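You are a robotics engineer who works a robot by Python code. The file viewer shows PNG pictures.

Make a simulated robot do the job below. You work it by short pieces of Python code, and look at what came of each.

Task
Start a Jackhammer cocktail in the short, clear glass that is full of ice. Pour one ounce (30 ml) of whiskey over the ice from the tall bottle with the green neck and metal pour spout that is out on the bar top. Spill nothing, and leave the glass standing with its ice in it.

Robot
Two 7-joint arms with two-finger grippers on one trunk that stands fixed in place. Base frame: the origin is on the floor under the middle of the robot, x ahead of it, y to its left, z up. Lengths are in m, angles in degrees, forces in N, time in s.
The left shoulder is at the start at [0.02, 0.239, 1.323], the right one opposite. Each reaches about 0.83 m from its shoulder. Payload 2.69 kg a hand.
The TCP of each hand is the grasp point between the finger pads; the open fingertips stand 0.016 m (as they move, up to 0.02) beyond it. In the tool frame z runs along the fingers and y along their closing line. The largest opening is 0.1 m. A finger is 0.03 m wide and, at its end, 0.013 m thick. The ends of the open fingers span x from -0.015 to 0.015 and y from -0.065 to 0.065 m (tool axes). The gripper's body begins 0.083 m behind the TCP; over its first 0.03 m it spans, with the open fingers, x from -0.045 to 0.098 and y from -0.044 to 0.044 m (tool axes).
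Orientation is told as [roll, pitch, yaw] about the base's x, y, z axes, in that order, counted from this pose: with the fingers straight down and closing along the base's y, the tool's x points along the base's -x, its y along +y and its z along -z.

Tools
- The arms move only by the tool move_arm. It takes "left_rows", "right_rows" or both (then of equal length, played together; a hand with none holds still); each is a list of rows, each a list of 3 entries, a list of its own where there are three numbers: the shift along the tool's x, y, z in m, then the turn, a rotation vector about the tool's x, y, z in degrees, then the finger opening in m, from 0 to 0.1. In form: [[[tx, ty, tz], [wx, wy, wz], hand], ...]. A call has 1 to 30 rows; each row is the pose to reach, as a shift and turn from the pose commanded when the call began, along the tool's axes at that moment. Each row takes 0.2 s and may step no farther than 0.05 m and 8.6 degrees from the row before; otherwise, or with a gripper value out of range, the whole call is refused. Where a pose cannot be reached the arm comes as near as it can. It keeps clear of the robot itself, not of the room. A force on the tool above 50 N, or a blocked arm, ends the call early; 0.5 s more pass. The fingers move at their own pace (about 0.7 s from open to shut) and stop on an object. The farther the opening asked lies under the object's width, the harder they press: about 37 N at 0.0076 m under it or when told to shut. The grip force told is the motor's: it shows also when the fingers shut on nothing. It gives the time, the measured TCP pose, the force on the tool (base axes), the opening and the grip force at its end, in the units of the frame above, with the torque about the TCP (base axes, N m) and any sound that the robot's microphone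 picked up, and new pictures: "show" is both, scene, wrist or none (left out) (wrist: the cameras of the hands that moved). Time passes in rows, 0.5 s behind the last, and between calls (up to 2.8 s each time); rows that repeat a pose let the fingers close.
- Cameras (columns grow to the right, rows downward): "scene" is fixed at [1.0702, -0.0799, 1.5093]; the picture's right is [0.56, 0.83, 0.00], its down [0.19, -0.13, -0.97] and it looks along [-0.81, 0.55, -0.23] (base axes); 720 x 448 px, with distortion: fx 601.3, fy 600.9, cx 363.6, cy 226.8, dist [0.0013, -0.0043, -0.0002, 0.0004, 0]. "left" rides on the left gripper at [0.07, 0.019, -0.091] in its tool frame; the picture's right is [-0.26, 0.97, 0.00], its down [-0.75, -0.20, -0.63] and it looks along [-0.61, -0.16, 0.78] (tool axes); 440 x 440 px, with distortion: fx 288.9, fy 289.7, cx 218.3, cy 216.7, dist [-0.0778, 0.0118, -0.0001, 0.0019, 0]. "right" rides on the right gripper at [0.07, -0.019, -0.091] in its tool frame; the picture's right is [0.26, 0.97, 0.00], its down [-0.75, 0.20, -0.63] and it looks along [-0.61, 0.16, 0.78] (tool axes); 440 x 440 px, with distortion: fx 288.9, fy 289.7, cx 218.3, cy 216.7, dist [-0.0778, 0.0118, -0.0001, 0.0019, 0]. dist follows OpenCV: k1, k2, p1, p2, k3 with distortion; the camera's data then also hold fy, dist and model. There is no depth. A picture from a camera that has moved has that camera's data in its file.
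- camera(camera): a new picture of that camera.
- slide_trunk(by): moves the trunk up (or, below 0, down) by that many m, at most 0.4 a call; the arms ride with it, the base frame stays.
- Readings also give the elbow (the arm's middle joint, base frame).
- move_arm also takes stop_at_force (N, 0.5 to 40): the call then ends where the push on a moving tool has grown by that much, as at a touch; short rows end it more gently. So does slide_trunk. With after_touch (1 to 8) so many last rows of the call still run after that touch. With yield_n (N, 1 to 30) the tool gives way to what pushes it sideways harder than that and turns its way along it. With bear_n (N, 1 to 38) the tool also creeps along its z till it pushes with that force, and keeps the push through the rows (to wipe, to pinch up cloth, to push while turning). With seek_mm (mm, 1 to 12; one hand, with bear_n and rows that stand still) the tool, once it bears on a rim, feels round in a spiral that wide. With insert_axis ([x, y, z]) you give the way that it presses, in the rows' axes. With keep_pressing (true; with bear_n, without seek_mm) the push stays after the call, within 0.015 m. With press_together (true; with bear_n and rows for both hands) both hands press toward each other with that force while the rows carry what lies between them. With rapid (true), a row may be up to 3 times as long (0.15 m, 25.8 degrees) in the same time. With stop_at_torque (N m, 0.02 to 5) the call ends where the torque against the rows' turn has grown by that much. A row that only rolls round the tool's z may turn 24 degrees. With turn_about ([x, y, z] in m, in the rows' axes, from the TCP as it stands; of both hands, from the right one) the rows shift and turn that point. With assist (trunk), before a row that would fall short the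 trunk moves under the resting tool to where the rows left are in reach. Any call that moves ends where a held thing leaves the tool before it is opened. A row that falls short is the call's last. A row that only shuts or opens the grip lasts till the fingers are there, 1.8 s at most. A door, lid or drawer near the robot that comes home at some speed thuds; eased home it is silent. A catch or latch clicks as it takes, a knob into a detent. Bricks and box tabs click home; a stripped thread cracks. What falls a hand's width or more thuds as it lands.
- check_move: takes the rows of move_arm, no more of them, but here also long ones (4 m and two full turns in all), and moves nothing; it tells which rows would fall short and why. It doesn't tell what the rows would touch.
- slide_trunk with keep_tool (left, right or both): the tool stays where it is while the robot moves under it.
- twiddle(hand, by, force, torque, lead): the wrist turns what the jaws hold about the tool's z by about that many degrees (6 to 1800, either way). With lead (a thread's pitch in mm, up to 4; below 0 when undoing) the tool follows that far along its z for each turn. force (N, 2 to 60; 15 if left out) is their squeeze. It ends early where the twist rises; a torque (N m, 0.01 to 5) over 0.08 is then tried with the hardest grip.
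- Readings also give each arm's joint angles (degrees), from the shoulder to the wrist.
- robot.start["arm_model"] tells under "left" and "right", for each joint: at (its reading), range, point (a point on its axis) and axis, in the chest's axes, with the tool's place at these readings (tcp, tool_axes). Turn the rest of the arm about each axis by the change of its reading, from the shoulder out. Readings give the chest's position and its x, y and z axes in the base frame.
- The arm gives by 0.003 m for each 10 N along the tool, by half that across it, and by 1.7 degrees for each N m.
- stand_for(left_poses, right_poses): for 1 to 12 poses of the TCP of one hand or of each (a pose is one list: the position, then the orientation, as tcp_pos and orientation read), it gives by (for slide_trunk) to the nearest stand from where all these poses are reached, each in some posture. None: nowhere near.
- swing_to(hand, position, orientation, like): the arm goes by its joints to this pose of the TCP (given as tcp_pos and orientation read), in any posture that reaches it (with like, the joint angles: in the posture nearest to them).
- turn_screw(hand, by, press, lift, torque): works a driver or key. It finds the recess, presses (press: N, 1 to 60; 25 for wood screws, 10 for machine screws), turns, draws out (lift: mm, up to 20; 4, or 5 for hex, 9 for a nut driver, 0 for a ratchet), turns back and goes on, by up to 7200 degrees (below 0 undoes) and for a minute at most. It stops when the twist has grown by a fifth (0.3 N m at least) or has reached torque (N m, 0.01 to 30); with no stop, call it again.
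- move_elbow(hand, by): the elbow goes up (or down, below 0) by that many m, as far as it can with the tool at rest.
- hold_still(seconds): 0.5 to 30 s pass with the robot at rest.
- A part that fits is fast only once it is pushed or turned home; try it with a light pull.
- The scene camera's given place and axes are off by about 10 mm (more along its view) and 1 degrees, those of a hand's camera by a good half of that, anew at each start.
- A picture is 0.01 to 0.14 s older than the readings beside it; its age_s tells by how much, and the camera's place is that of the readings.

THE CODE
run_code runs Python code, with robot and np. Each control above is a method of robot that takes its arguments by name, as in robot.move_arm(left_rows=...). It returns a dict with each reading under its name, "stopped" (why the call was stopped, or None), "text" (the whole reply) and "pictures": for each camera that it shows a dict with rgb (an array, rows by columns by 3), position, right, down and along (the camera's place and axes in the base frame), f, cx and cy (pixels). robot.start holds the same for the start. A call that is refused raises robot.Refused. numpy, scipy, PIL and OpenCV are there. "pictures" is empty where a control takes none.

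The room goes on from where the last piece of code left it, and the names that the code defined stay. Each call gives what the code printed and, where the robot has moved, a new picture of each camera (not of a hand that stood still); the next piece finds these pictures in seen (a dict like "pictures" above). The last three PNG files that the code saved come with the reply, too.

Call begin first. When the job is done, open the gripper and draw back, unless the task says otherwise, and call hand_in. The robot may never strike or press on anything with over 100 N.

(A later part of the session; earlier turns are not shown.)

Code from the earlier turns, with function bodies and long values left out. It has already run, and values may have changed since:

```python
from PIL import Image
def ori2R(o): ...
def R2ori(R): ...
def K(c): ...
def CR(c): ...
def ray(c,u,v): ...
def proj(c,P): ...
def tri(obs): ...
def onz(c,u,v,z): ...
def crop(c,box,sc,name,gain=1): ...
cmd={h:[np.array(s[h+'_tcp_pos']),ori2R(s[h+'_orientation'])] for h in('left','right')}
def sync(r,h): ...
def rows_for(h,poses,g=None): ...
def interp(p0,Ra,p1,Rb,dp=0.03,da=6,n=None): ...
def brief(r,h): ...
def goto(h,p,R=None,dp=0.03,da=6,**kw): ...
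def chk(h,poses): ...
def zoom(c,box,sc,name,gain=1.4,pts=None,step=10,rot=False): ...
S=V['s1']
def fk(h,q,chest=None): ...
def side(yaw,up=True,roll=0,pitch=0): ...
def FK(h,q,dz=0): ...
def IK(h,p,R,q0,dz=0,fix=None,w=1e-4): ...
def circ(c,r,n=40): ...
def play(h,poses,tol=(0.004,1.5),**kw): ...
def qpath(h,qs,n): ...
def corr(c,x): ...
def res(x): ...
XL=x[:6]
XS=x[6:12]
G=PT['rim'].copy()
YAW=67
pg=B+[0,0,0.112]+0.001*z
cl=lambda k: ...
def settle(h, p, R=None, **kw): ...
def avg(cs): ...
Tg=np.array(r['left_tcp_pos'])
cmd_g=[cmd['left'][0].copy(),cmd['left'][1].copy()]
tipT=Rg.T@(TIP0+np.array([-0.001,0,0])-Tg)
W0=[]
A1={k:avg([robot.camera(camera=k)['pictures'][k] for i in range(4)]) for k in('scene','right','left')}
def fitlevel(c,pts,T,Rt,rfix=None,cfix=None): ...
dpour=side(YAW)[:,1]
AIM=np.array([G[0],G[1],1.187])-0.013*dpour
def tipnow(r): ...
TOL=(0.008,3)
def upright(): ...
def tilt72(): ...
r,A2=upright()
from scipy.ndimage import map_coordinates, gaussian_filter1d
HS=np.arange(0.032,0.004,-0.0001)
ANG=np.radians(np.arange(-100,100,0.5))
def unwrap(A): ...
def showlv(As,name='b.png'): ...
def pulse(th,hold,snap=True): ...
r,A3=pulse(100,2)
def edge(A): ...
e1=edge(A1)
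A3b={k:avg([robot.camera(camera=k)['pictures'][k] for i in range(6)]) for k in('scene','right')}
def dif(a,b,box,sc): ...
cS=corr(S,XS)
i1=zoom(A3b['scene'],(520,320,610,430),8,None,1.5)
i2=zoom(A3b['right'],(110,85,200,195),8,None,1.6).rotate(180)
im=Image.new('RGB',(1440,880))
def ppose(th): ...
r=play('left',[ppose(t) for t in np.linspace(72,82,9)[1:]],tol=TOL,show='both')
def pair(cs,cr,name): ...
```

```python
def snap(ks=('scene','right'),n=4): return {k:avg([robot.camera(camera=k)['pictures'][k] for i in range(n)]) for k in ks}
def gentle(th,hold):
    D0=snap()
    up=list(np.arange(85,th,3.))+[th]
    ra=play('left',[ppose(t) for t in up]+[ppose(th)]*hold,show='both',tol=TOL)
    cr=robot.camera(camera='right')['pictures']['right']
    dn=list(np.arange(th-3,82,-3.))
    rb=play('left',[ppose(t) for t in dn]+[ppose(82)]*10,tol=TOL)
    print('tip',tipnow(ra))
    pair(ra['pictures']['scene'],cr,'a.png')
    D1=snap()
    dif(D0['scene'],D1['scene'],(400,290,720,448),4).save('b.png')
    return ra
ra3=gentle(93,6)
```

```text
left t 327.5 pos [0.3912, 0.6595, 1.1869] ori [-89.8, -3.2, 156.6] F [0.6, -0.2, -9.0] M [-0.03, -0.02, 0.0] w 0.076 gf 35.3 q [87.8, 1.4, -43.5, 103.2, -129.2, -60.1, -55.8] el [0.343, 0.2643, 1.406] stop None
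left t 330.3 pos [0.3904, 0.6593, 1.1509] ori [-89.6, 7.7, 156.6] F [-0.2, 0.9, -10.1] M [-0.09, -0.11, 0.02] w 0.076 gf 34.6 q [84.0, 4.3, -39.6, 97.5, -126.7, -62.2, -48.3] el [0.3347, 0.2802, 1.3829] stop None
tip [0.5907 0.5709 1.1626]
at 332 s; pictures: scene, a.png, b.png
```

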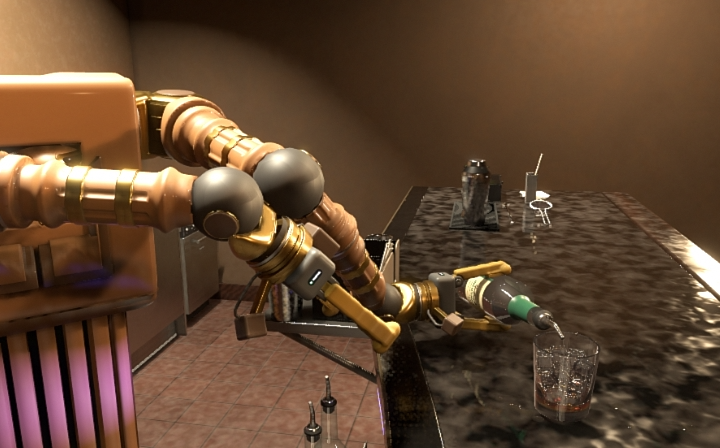

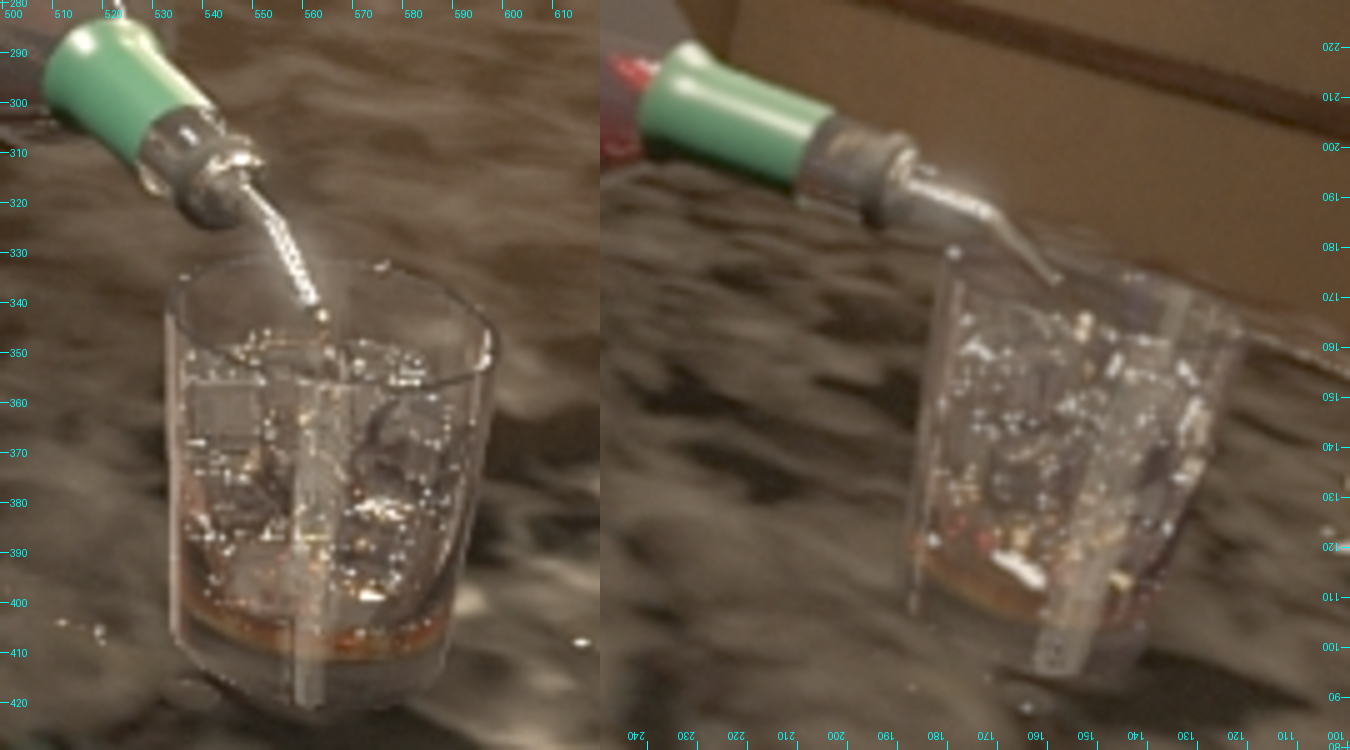

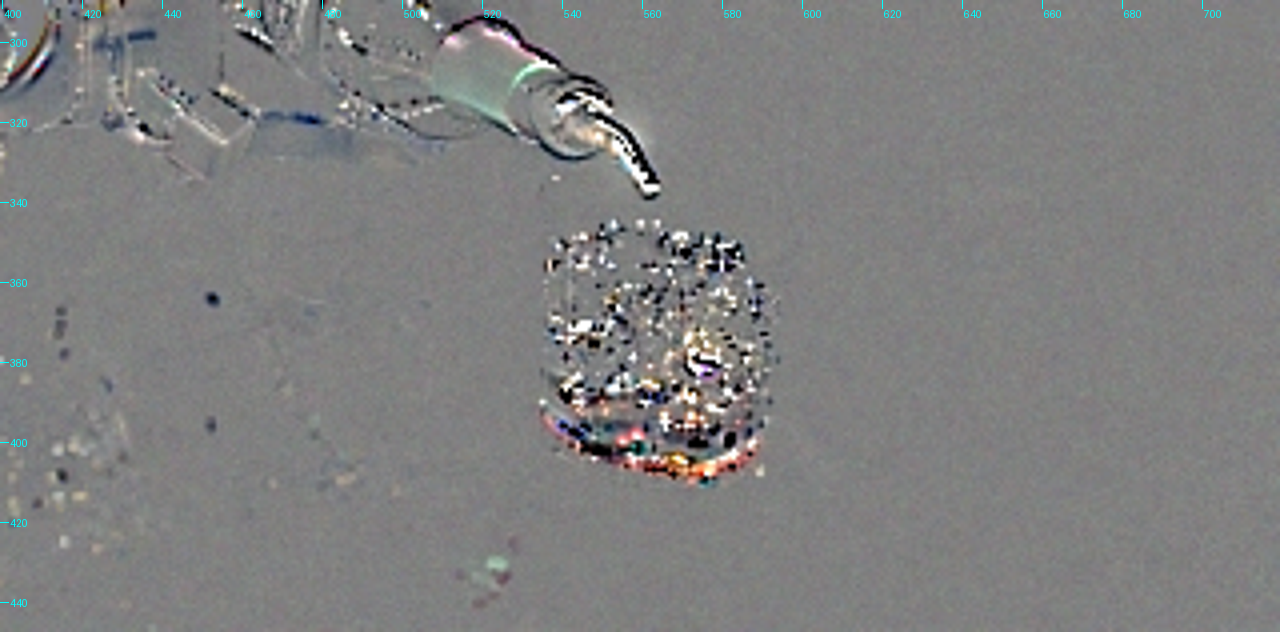

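```python
def measure():
    play('left',[ppose(t) for t in np.linspace(82,72,7)[1:]],tol=TOL,quiet=True)
    return upright()
def to82():
    tilt72(); return play('left',[ppose(t) for t in np.linspace(72,82,9)[1:]]+[ppose(82)]*3,tol=TOL,quiet=True)
r,A4=measure()
print(e1-edge(A4))
showlv([A1,A3,A4])
```

```text
[4.299  2.7715 3.835  3.7349]
at 345 s; pictures: scene, left, b.png
```

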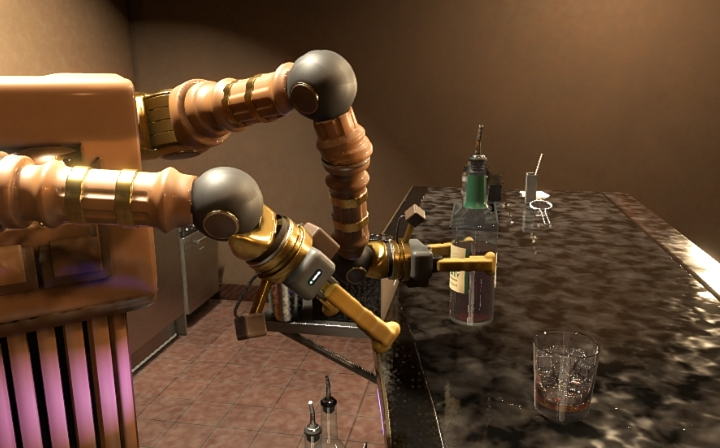

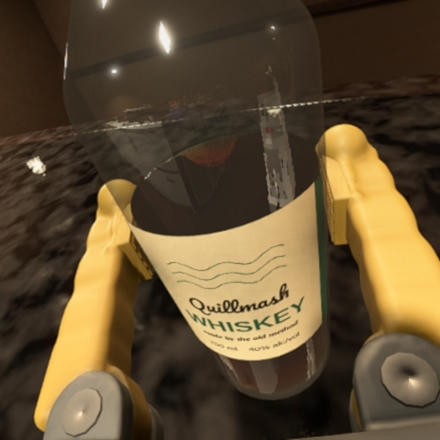

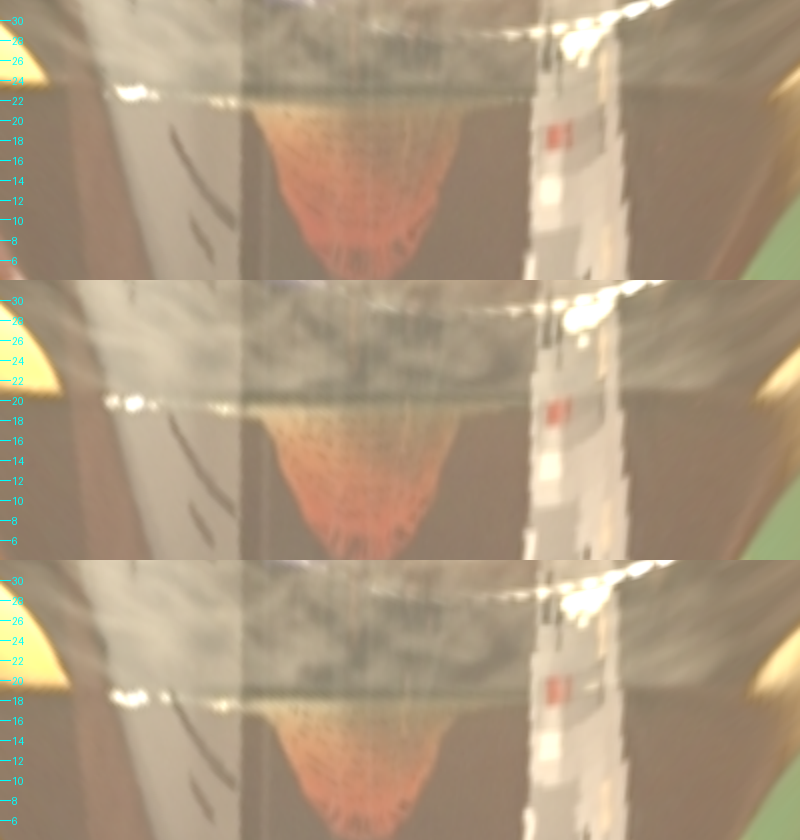

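```python
to82()
ra4=gentle(93,15)
r,A5=measure()
print(e1-edge(A5))
showlv([A1,A4,A5],'c.png')
```

```text
left t 357.1 pos [0.3908, 0.659, 1.1884] ori [-89.9, -3.1, 156.8] F [0.2, 0.6, -9.4] M [0.01, -0.05, -0.01] w 0.076 gf 35.1 q [87.2, 1.0, -44.2, 102.9, -128.6, -59.2, -55.5] el [0.3428, 0.2621, 1.4046] stop None
left t 359.9 pos [0.3913, 0.6589, 1.1524] ori [-89.8, 8.0, 156.8] F [0.2, 0.2, -10.5] M [-0.06, -0.13, -0.01] w 0.076 gf 34.9 q [83.4, 4.2, -39.5, 96.9, -125.9, -62.1, -48.4] el [0.3378, 0.2812, 1.3856] stop None
tip [0.5907 0.5711 1.1645]
[7.4294 2.2015 4.1464 6.3623]
at 370 s; pictures: scene, left, a.png, b.png, c.png
```

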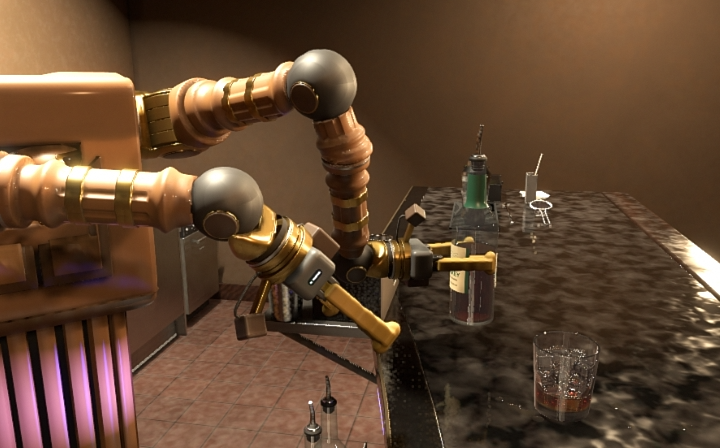

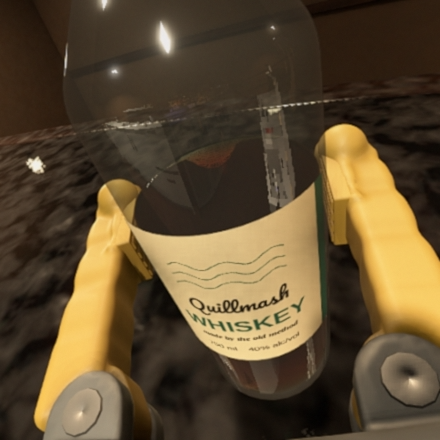

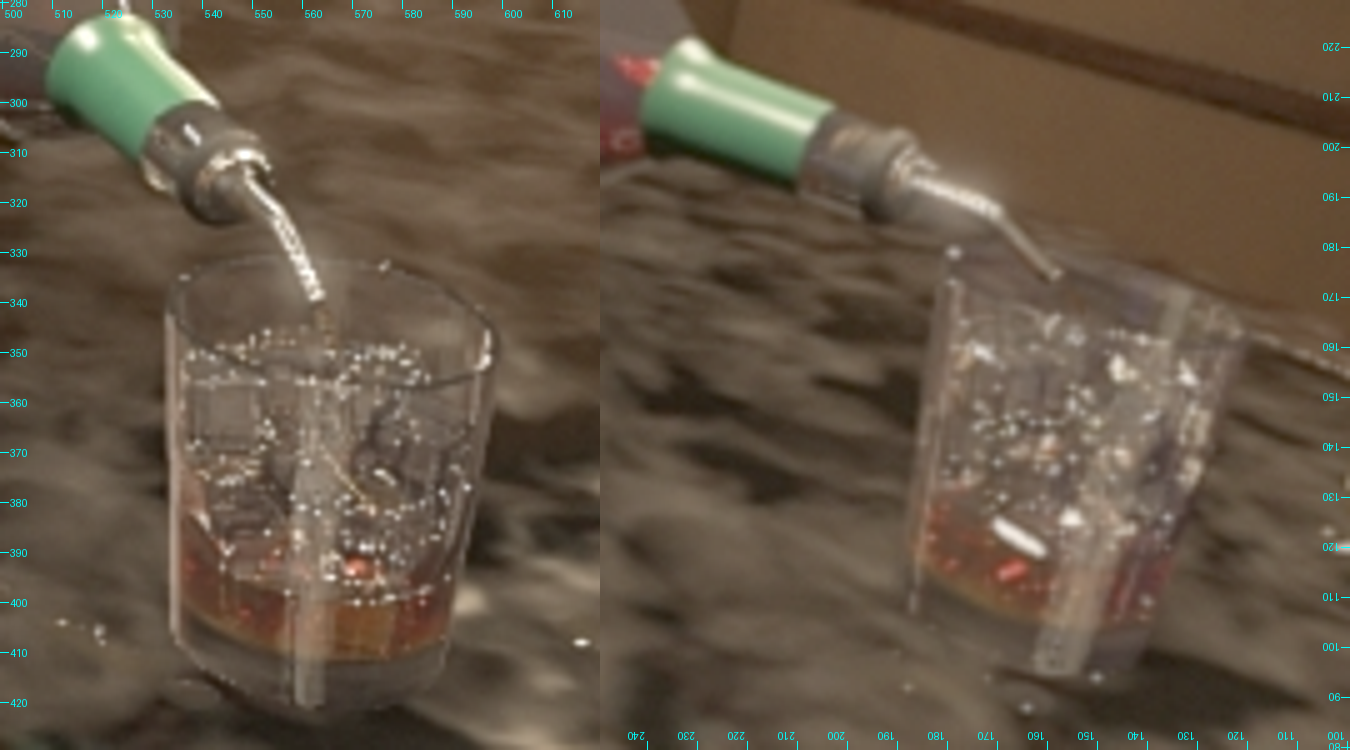

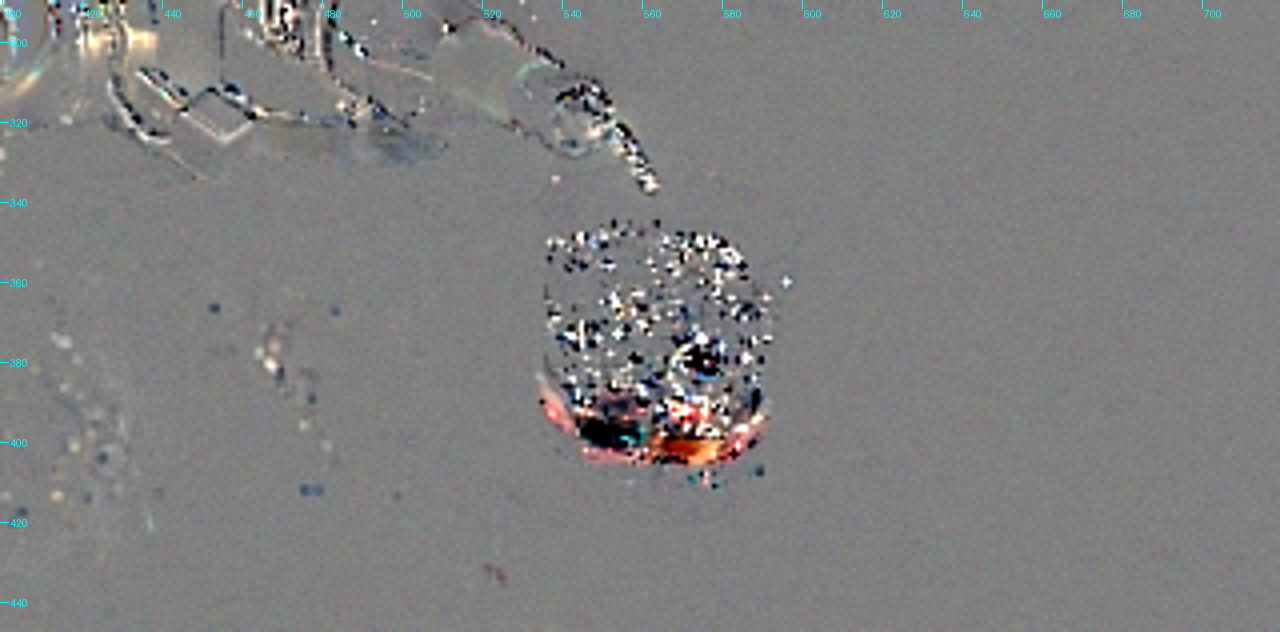

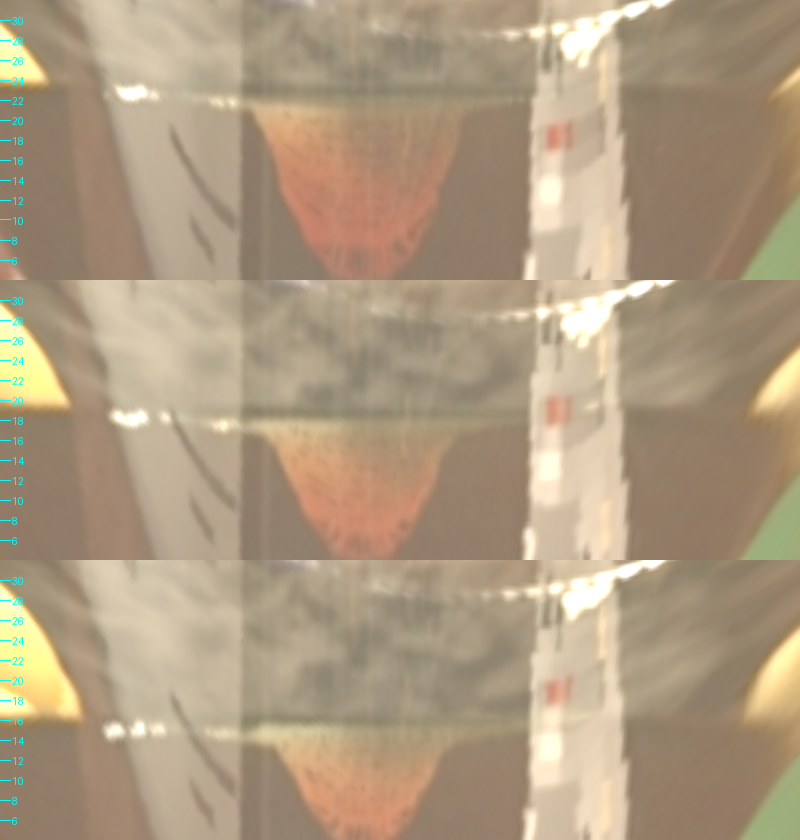

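```python
def edge2(A):
    u=unwrap(A);out=[]
    for (a0,a1) in [(-100,-98),(98,99.6)]:
        m=(np.degrees(ANG)>=a0)&(np.degrees(ANG)<=a1)
        pr=u[:,m].mean(1); pr=pr[:,0]+pr[:,1]
        g=-gaussian_filter1d(pr,3,order=1); g[HS>0.0255]=0; g[HS<0.009]=0
        i=g.argmax(); w=g[i-8:i+9]-g[i]*0.5; w=np.clip(w,0,None); out.append((HS[i-8:i+9]*w).sum()/w.sum()*1000)
    return np.array(out)
for A in (A2,A3,A4,A5): print(edge2(A1)-edge2(A))
W5=[robot.hold_still(seconds=30)['left_mean force'][2] for i in range(3)];print(W5,np.mean(W5),np.mean([w[2] for w in W0]))
ims=[zoom(A['scene'],(445,225,505,275),10,None,1.8) for A in (A1,A5)]+[zoom(A['right'],(255,235,325,285),8.57,None,1.5).rotate(180) for A in (A1,A5)]
im=Image.new('RGB',(1200,930))
for i,a in enumerate(ims): im.paste(a,((i%2)*600,(i//2)*500))
im.save('a.png')
zoom(A5['left'],(100,100,340,260),5,'b.png',1.8,step=10)
```

```text
[0.4793 0.1172]
[2.7355 1.724 ]
[4.2188 3.2907]
[7.4051 1.6823]
[-9.66, -9.62, -9.67] -9.65 -9.963333333333333
at 460 s; pictures: scene, a.png, b.png
```

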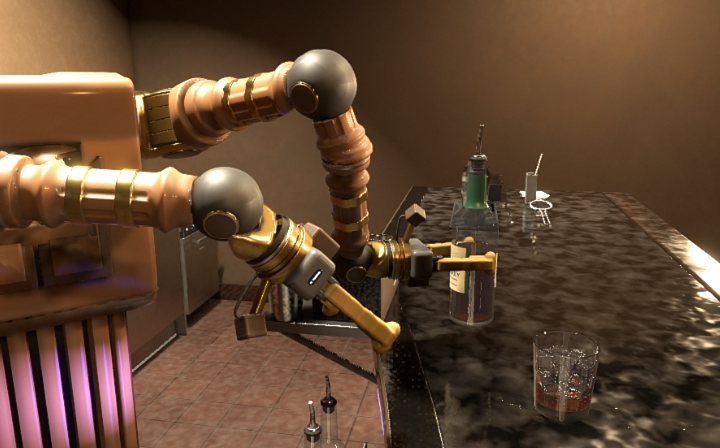

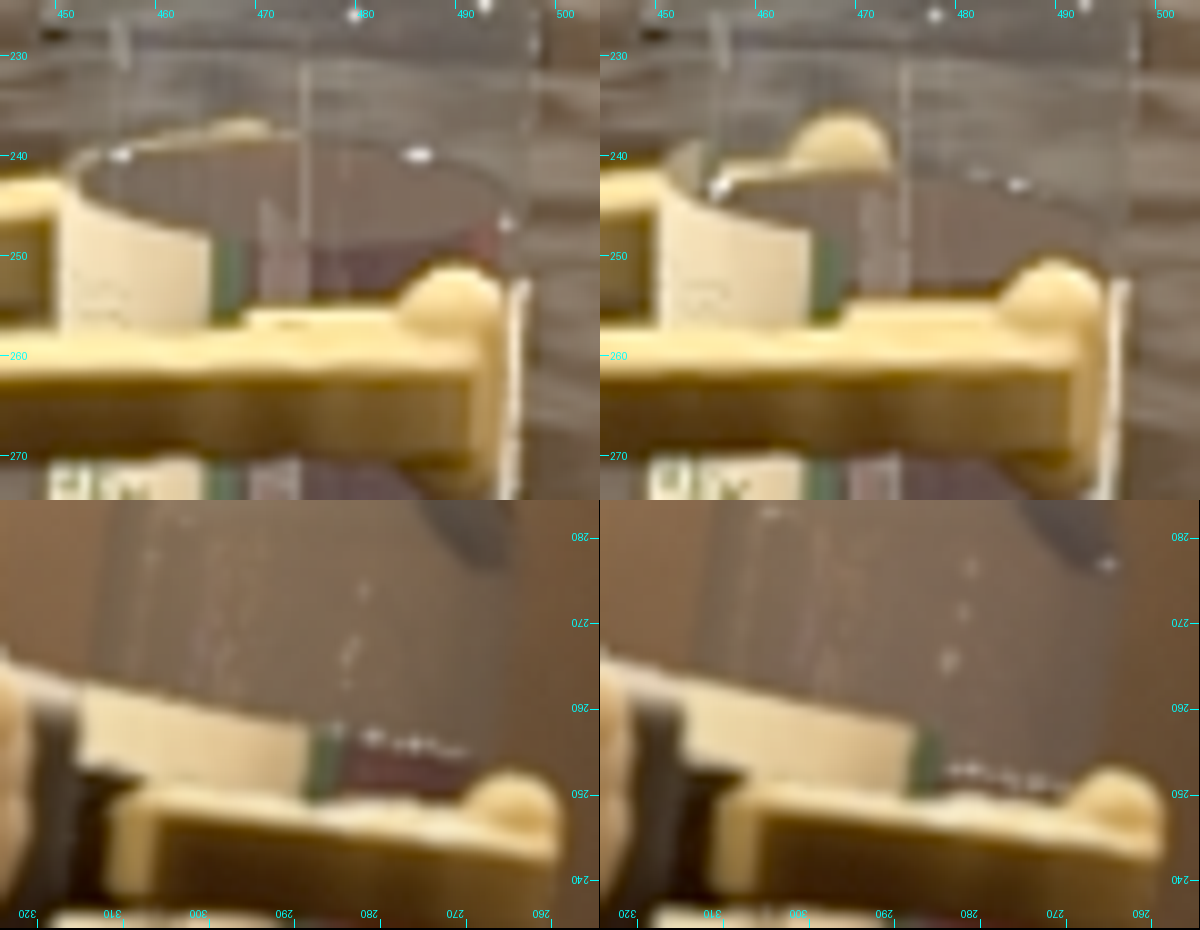

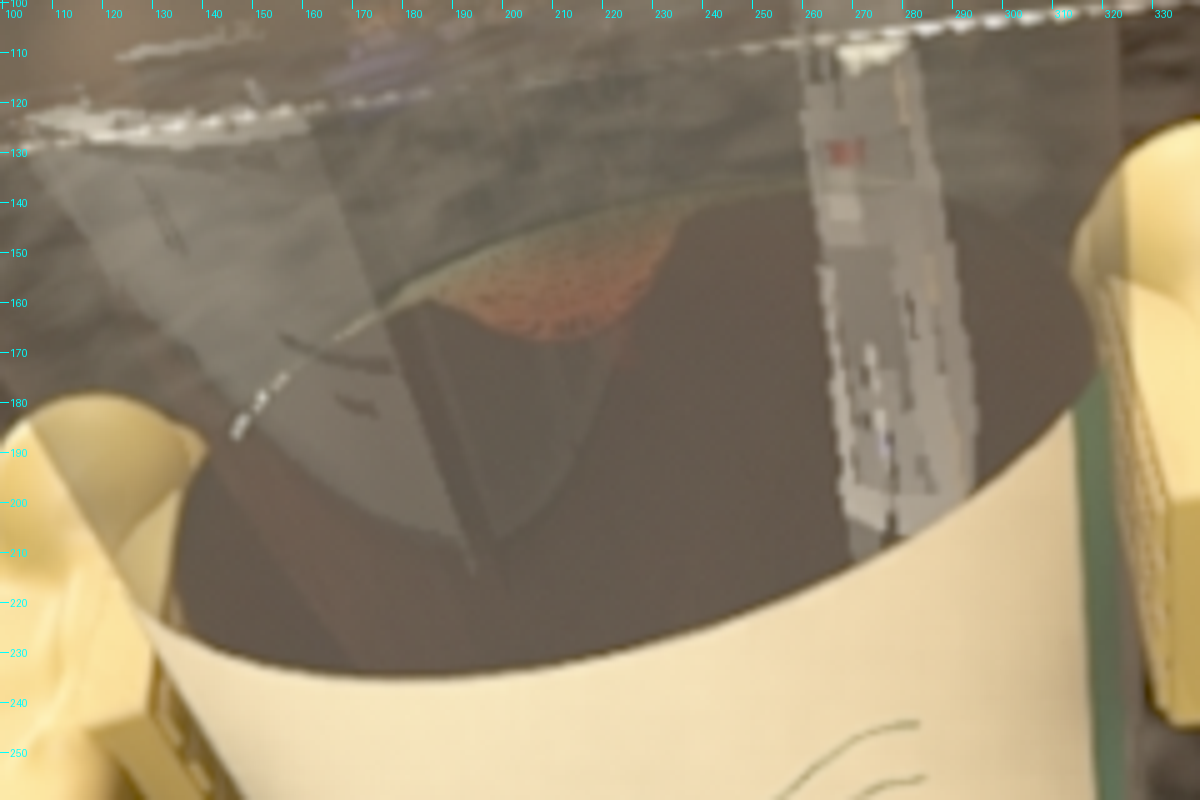

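```python
to82()
ra5=gentle(93,1)
r,A6=measure()
print(edge2(A1)-edge2(A6))
showlv([A1,A5,A6],'c.png')
```

```text
left t 469.6 pos [0.3908, 0.6598, 1.187] ori [-89.6, -2.7, 156.7] F [-0.6, 0.4, -9.6] M [-0.05, -0.06, -0.01] w 0.076 gf 34.8 q [88.0, 1.4, -43.7, 103.4, -129.4, -59.8, -55.4] el [0.34, 0.2659, 1.4083] stop None
left t 472.4 pos [0.3902, 0.6596, 1.1509] ori [-89.8, 8.0, 156.7] F [-0.4, 0.0, -9.9] M [-0.08, -0.14, 0.01] w 0.076 gf 35.1 q [83.9, 4.1, -39.7, 97.5, -126.3, -62.1, -48.1] el [0.3355, 0.2811, 1.384] stop None
tip [0.5907 0.5714 1.1646]
[7.5176 1.7642]
at 483 s; pictures: scene, left, a.png, b.png, c.png
```

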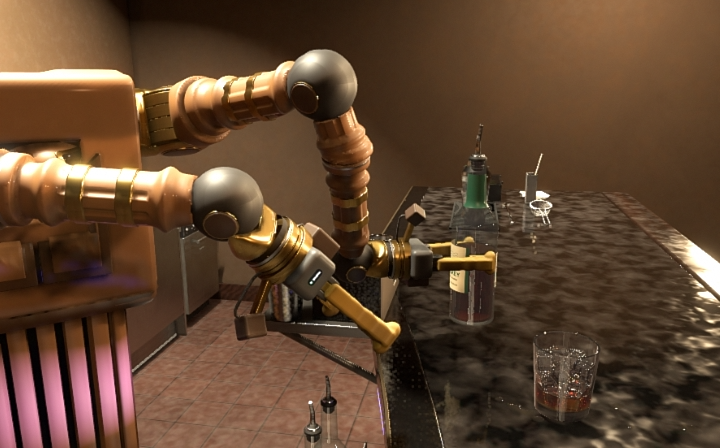

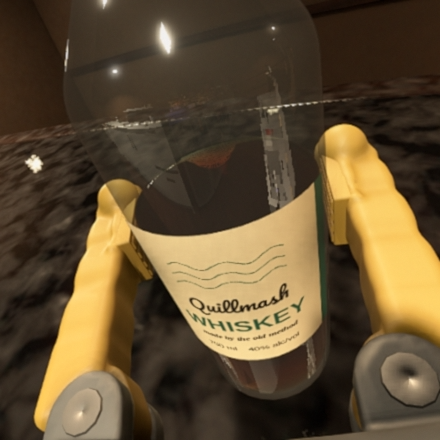

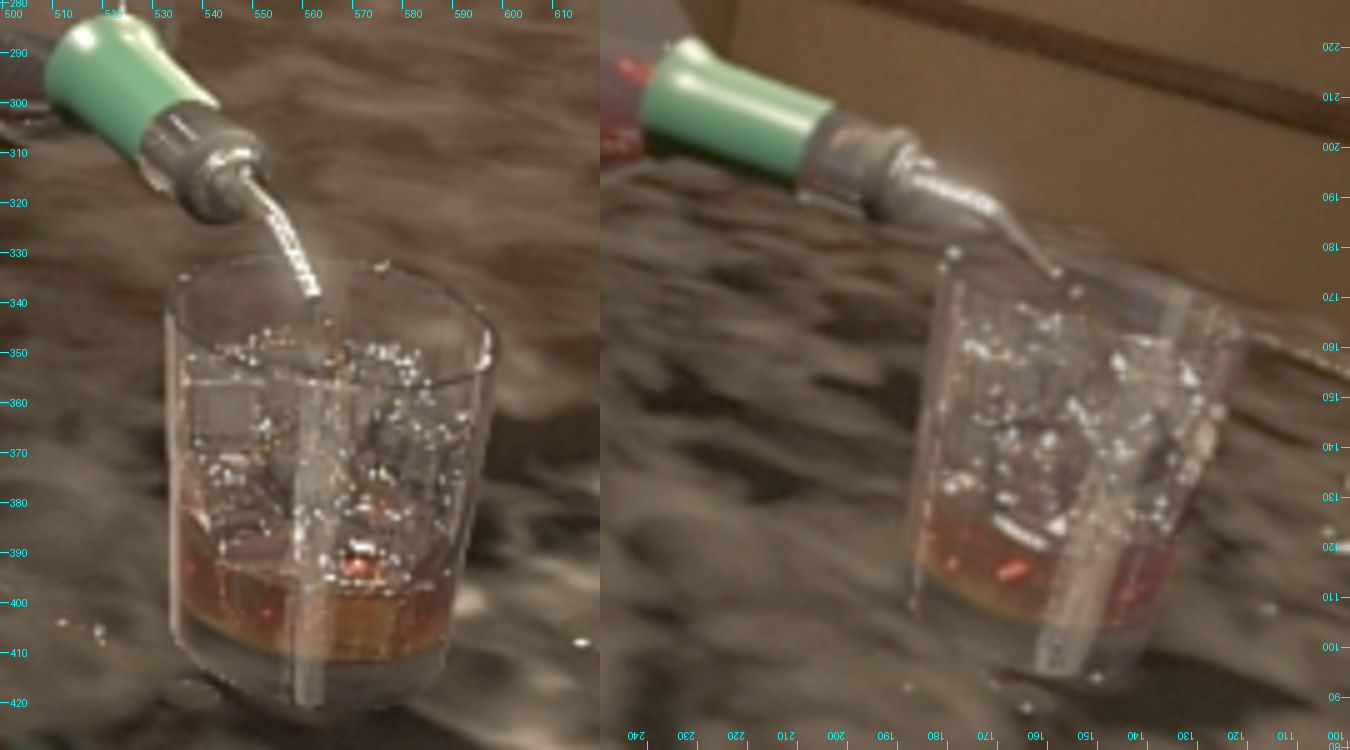

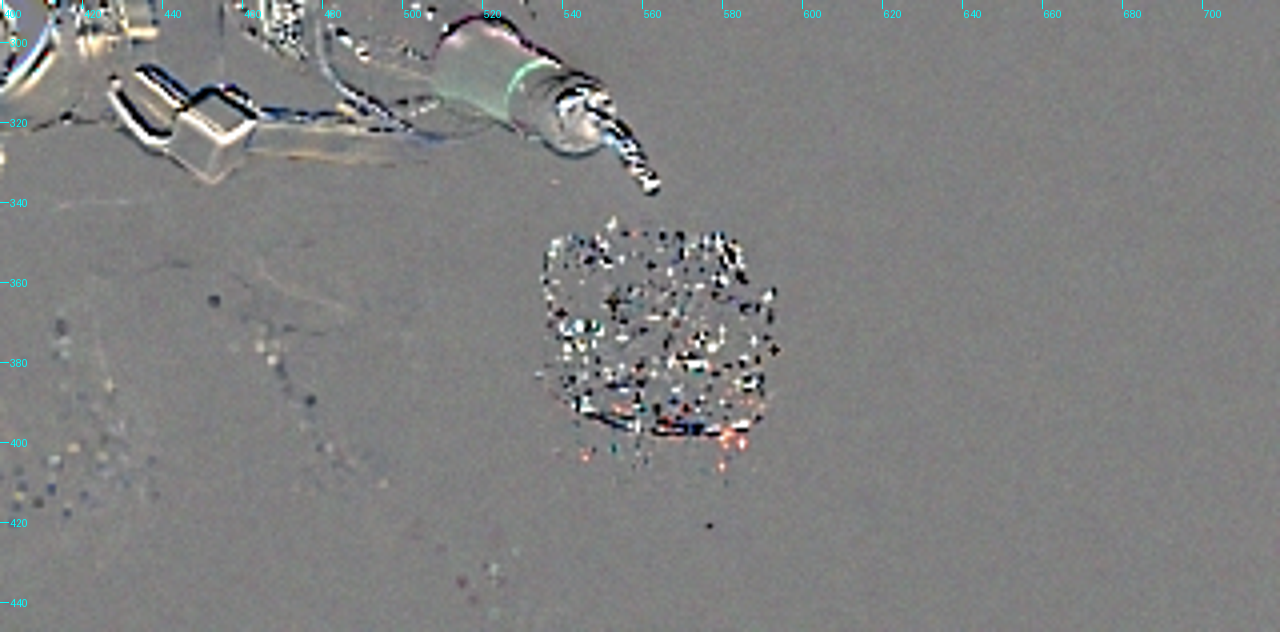

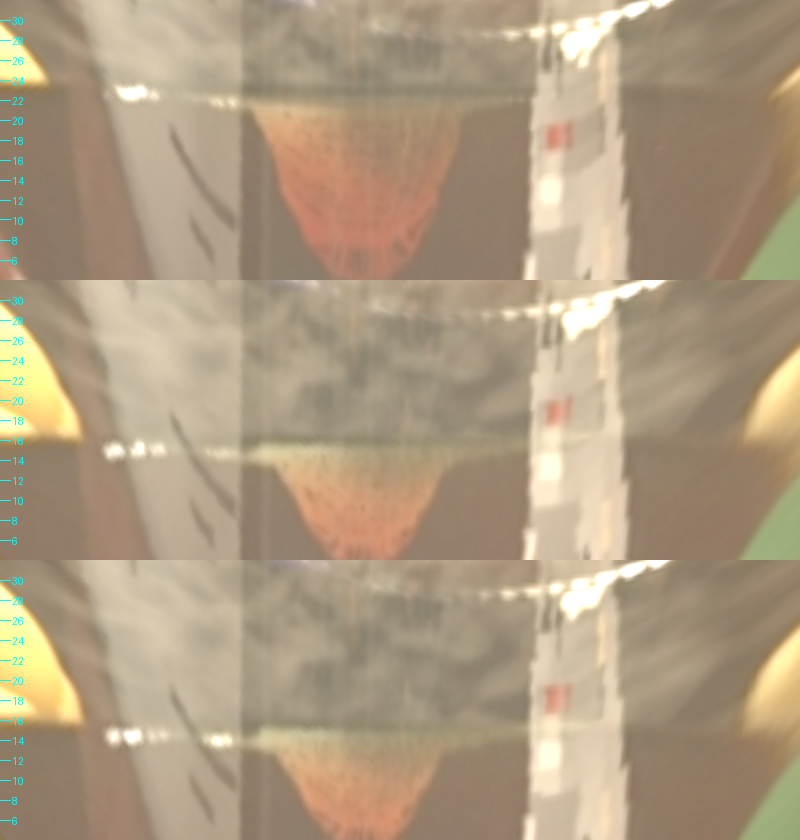

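```python
r=goto('left',cmd_g[0]+[0,0,0.007],cmd_g[1],dp=0.008,tol=TOL)
r=goto('left',cmd_g[0]+[0,0,-0.003],cmd_g[1],dp=0.001,tol=TOL,stop_at_force=7)
r=robot.hold_still(seconds=1);last=r;brief(r,'left');print(r['left_mean force'],Tg)
```

```text
left t 484.9 pos [0.3644, 0.6239, 1.1908] ori [23.2, 89.5, -90.2] F [-0.8, 0.4, -10.2] M [0.0, 0.01, 0.0] w 0.076 gf 34.3 q [101.6, 17.8, -24.1, 112.1, -138.7, -83.9, 22.7] el [0.3231, 0.3496, 1.478] stop None
STOPPED time_s: 487.7
left_tcp_pos: [0.3633, 0.6223, 1.1836]
left_orientation: [9.0, 89.6, -104.4]
left_ft_force: [-0.5, 1.3, -7.7]
left_moment: [0.05, 0.04, 0.0]
left_gripper_width: 0.076
left_grasp_force: 34.8
left_joint angles: [100.2, 17.8, -23.5, 110.9, -138.1, -83.8, 22.8]
left_elbow: [0.3218, 0.3449, 1.4695]
right_tcp_pos: [0.5219, 0.2797, 1.2472]
right_orientation: [0.7, -44.7, 85.4]
right_ft_force: [-0.4, -0.3, 0.0]
right_moment: [0.01, 0.0, -0.01]
right_gripper_width: 0.1002
right_grasp_force: 0.0
right_joint angles: [87.0, -18.3, 85.3, 42.3, -65.0, -45.8, -36.1]
right_elbow: [0.3145, -0.1089, 1.4276]
left joints allow a turn about the tool's z of: [230.0, -180.0]
trunk travel left (down, up): [-0.67, 0.02]
chest position: [0.0249, 0.0009, 1.4418]
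chest axes: [[0.9998, 0.0, -0.0177], [0.0, 1.0, -0.0007], [0.0177, 0.0007, 0.9998]]
stopped in row 10 (left hand): the force on the tool changed by as much as was asked; the commanded pose now lies on the row's line, as far along as the tool got
left t 488.7 pos [0.3633, 0.6221, 1.1836] ori [18.1, 89.7, -95.6] F [0.1, 0.8, -9.8] M [-0.01, 0.03, 0.0] w 0.076 gf 35.0 q [100.2, 17.8, -23.5, 111.0, -138.2, -83.9, 22.9] el [0.3218, 0.3449, 1.4695] stop None
[-0.45, -0.4, -8.52] [0.3621 0.6237 1.1838]
at 489 s; pictures: scene, left
```

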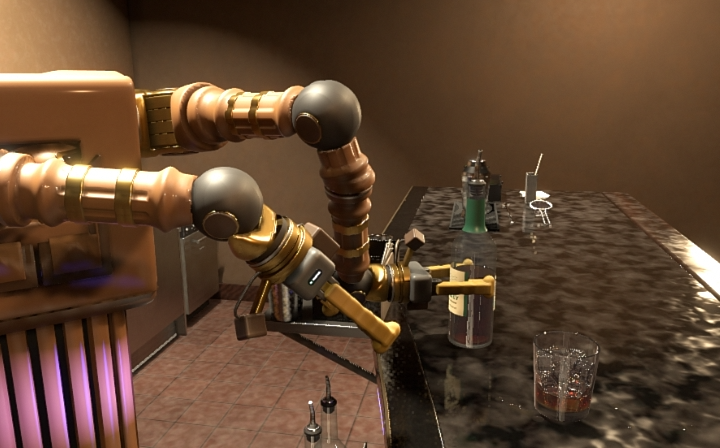

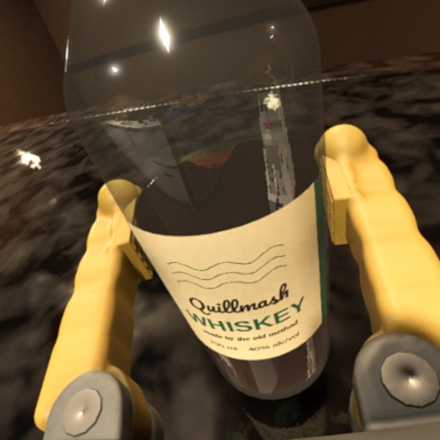

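```python
p0,Rc=cmd['left']
r=play('left',[(p0+[0,0,-0.0006],Rc),(p0+[0,0,-0.0012],Rc)]+[(p0+[0,0,-0.0012],Rc)]*3,tol=TOL);print(r.get('left_mean force'))
p0,Rc=cmd['left']
for g in (0.073,0.080,0.1):
    r=play('left',[(p0,Rc)]*3,g=g,tol=TOL)
```

```text
left t 489.7 pos [0.3633, 0.6221, 1.1836] ori [14.8, 89.6, -98.5] F [-0.2, 0.3, -4.5] M [-0.03, 0.07, -0.01] w 0.076 gf 34.8 q [100.1, 17.8, -23.5, 110.9, -138.1, -83.9, 22.8] el [0.3218, 0.3449, 1.4695] stop None
[0.41, -0.24, -6.43]
left t 490.5 pos [0.3631, 0.6218, 1.1837] ori [34.2, 89.8, -79.2] F [0.5, 0.5, -4.2] M [-0.14, 0.07, 0.02] w 0.076 gf 12.2 q [100.0, 17.8, -23.5, 110.8, -138.0, -84.0, 22.9] el [0.3242, 0.3481, 1.4679] stop None
left t 492.9 pos [0.3646, 0.6212, 1.1843] ori [5.2, 89.5, -108.3] F [0.0, 0.9, 0.0] M [0.0, 0.0, -0.02] w 0.0801 gf 0.0 q [100.2, 17.6, -23.5, 111.0, -138.1, -83.7, 22.7] el [0.3245, 0.3503, 1.4686] stop None
left t 493.9 pos [0.3647, 0.6214, 1.1842] ori [52.4, 89.8, -61.0] F [-0.7, -0.1, -0.1] M [0.0, -0.01, 0.0] w 0.1 gf 0.0 q [99.9, 17.6, -23.4, 110.7, -137.9, -84.0, 22.8] el [0.3233, 0.3461, 1.4693] stop None
at 494 s; pictures: scene, left
```

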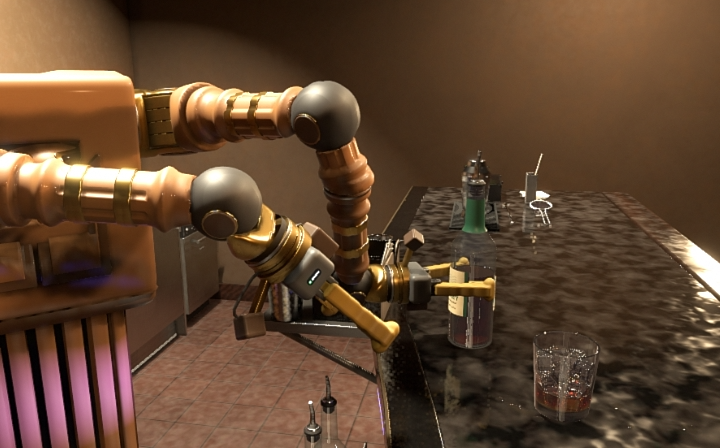

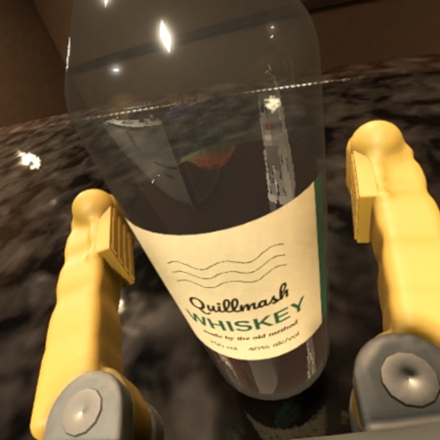

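```python
r=goto('right',[0.47,0.08,1.32],ori2R([0,-30,60]))
R=side(YAW);z=R[:,2]
r=goto('left',cmd['left'][0]-0.05*z+[0,0,0.008],R,dp=0.015)
r=goto('left',pg-0.10*z+[0.005,0,0.05],R,dp=0.02)
r=goto('left',pg-0.12*z+[0.03,0,0.11],R,dp=0.02)
r=goto('left',[0.54,0.45,1.30],side(58),dp=0.025,show='both')
F=snap(('scene','left'))
print(proj(corr(F['left'],XL),G))
zoom(F['left'],(110,130,370,390),4,'a.png',1.6,step=20,pts=None)
dif(A1['scene'],F['scene'],(400,130,720,448),3).save('b.png')
```

```text
right t 496.1 pos [0.467, 0.0785, 1.3169] ori [-0.3, -30.5, 59.6] F [-0.4, 0.7, 0.0] M [-0.02, 0.02, 0.01] w 0.1002 gf 0.1 q [119.9, 12.7, 65.9, 102.2, -79.2, -41.1, 28.0] el [0.3022, -0.2842, 1.5943] stop None
DEVIATION 0.0045672748986677345 0.7879747957986799
left t 497.4 pos [0.3452, 0.5763, 1.1915] ori [89.1, 89.8, -24.0] F [0.3, 0.3, -0.1] M [0.0, 0.03, 0.02] w 0.1 gf 0.1 q [100.6, 13.5, -20.0, 119.0, -132.8, -89.5, 25.9] el [0.332, 0.3228, 1.4741] stop None
left t 499.6 pos [0.3329, 0.5325, 1.2307] ori [131.5, 90.1, 18.5] F [-0.2, 0.6, -0.7] M [0.01, -0.02, 0.0] w 0.1 gf 0.0 q [107.6, 9.1, -17.1, 130.5, -128.7, -93.7, 27.0] el [0.3305, 0.2969, 1.5121] stop None
left t 500.8 pos [0.3483, 0.514, 1.2902] ori [88.9, 89.9, -24.1] F [-0.8, 0.1, 0.5] M [0.01, -0.01, -0.01] w 0.1 gf 0.1 q [120.7, 5.3, -17.1, 136.9, -128.0, -90.2, 20.6] el [0.3093, 0.2764, 1.5836] stop None
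left t 503.6 pos [0.54, 0.451, 1.2989] ori [-130.9, 89.8, 107.1] F [-0.4, -0.3, 0.0] M [-0.02, 0.02, -0.03] w 0.1 gf 0.1 q [121.4, -2.1, -8.6, 107.7, -122.8, -75.9, -6.4] el [0.3087, 0.234, 1.5866] stop None
[[245.3322 235.4852]]
at 504 s; pictures: scene, right, left, a.png, b.png
```

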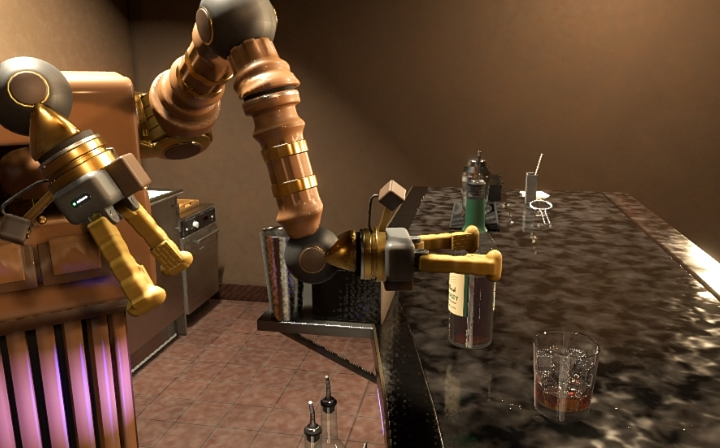

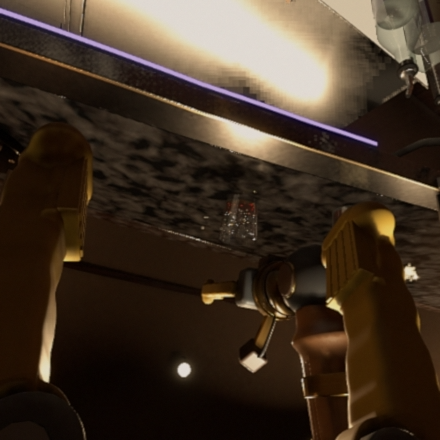

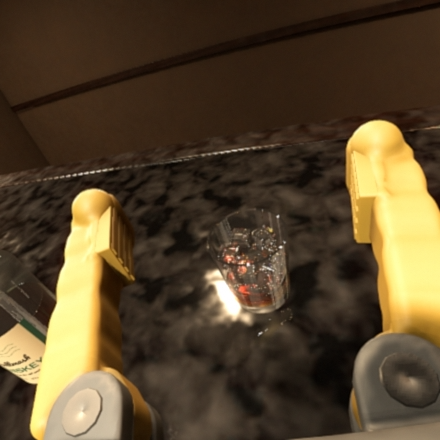

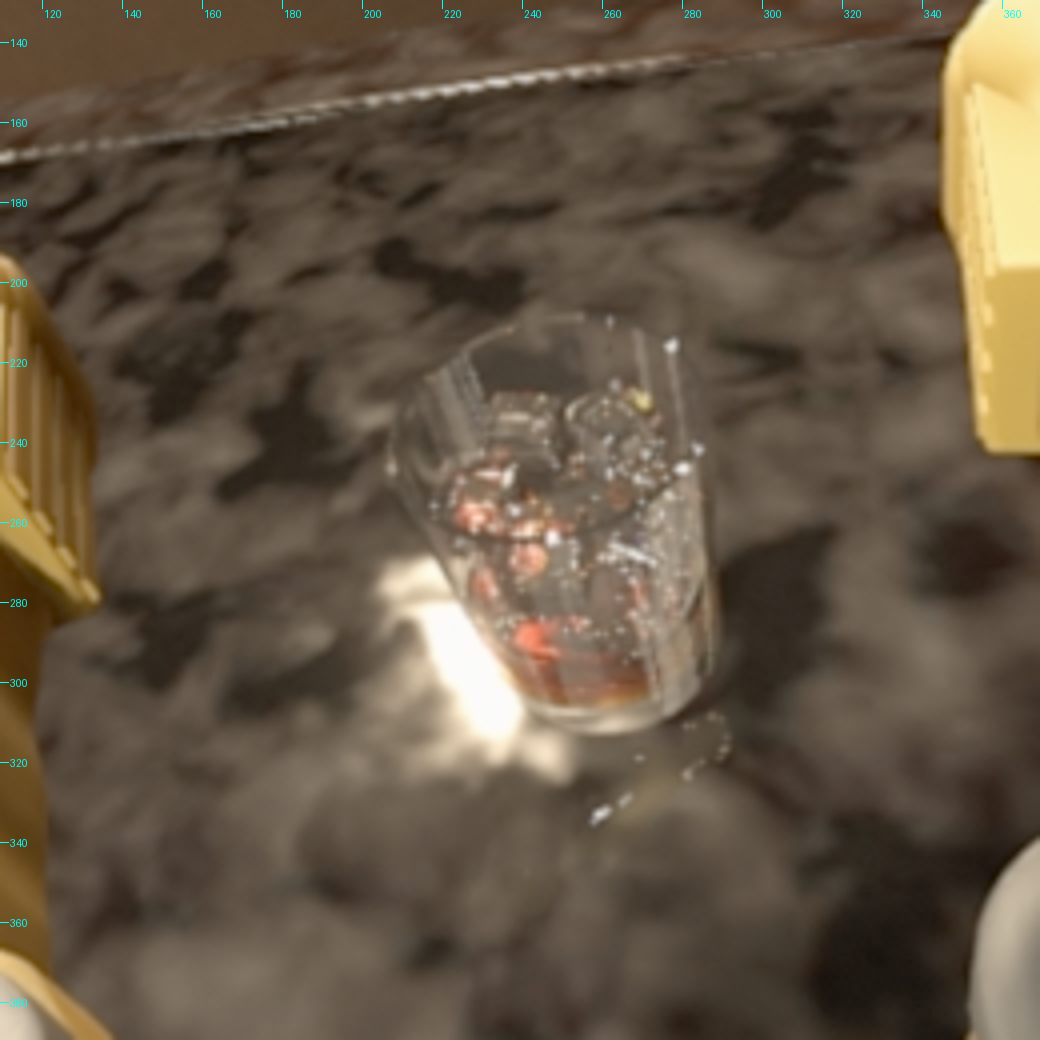

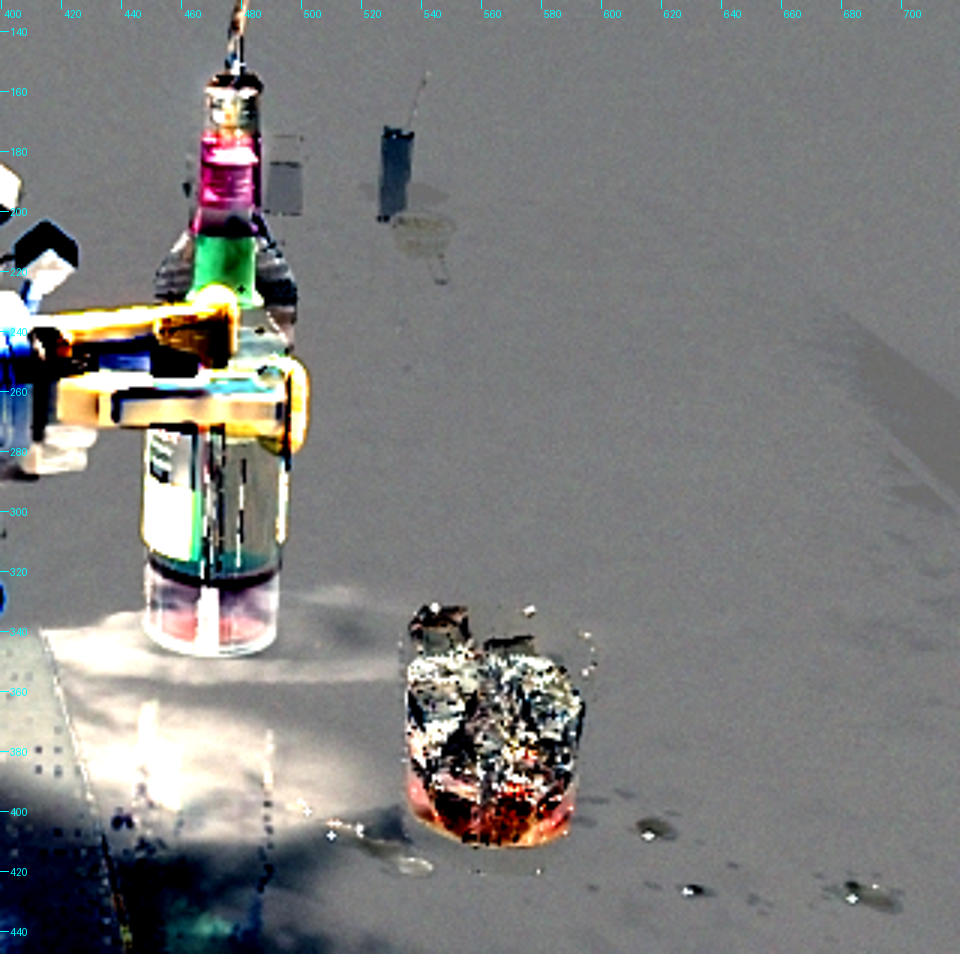

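```python
r=goto('left',[0.52,0.38,1.36],side(45),dp=0.025,show='both')
cs=snap(('scene',))['scene']
i1=zoom(S,(230,130,620,440),2.5,None,1.3,step=50);i2=zoom(cs,(230,130,620,440),2.5,None,1.3,step=50)
im=Image.new('RGB',(975,1550));im.paste(i1,(0,0));im.paste(i2,(0,775));im.save('a.png')
```

```text
left t 505.2 pos [0.5225, 0.3819, 1.3587] ori [-150.2, 89.5, 74.8] F [0.3, -0.3, 0.1] M [0.02, 0.0, 0.04] w 0.1 gf 0.0 q [134.7, -8.5, -4.7, 124.3, -131.2, -77.1, -1.2] el [0.2688, 0.1912, 1.6491] stop None
at 505 s; pictures: scene, left, a.png
```

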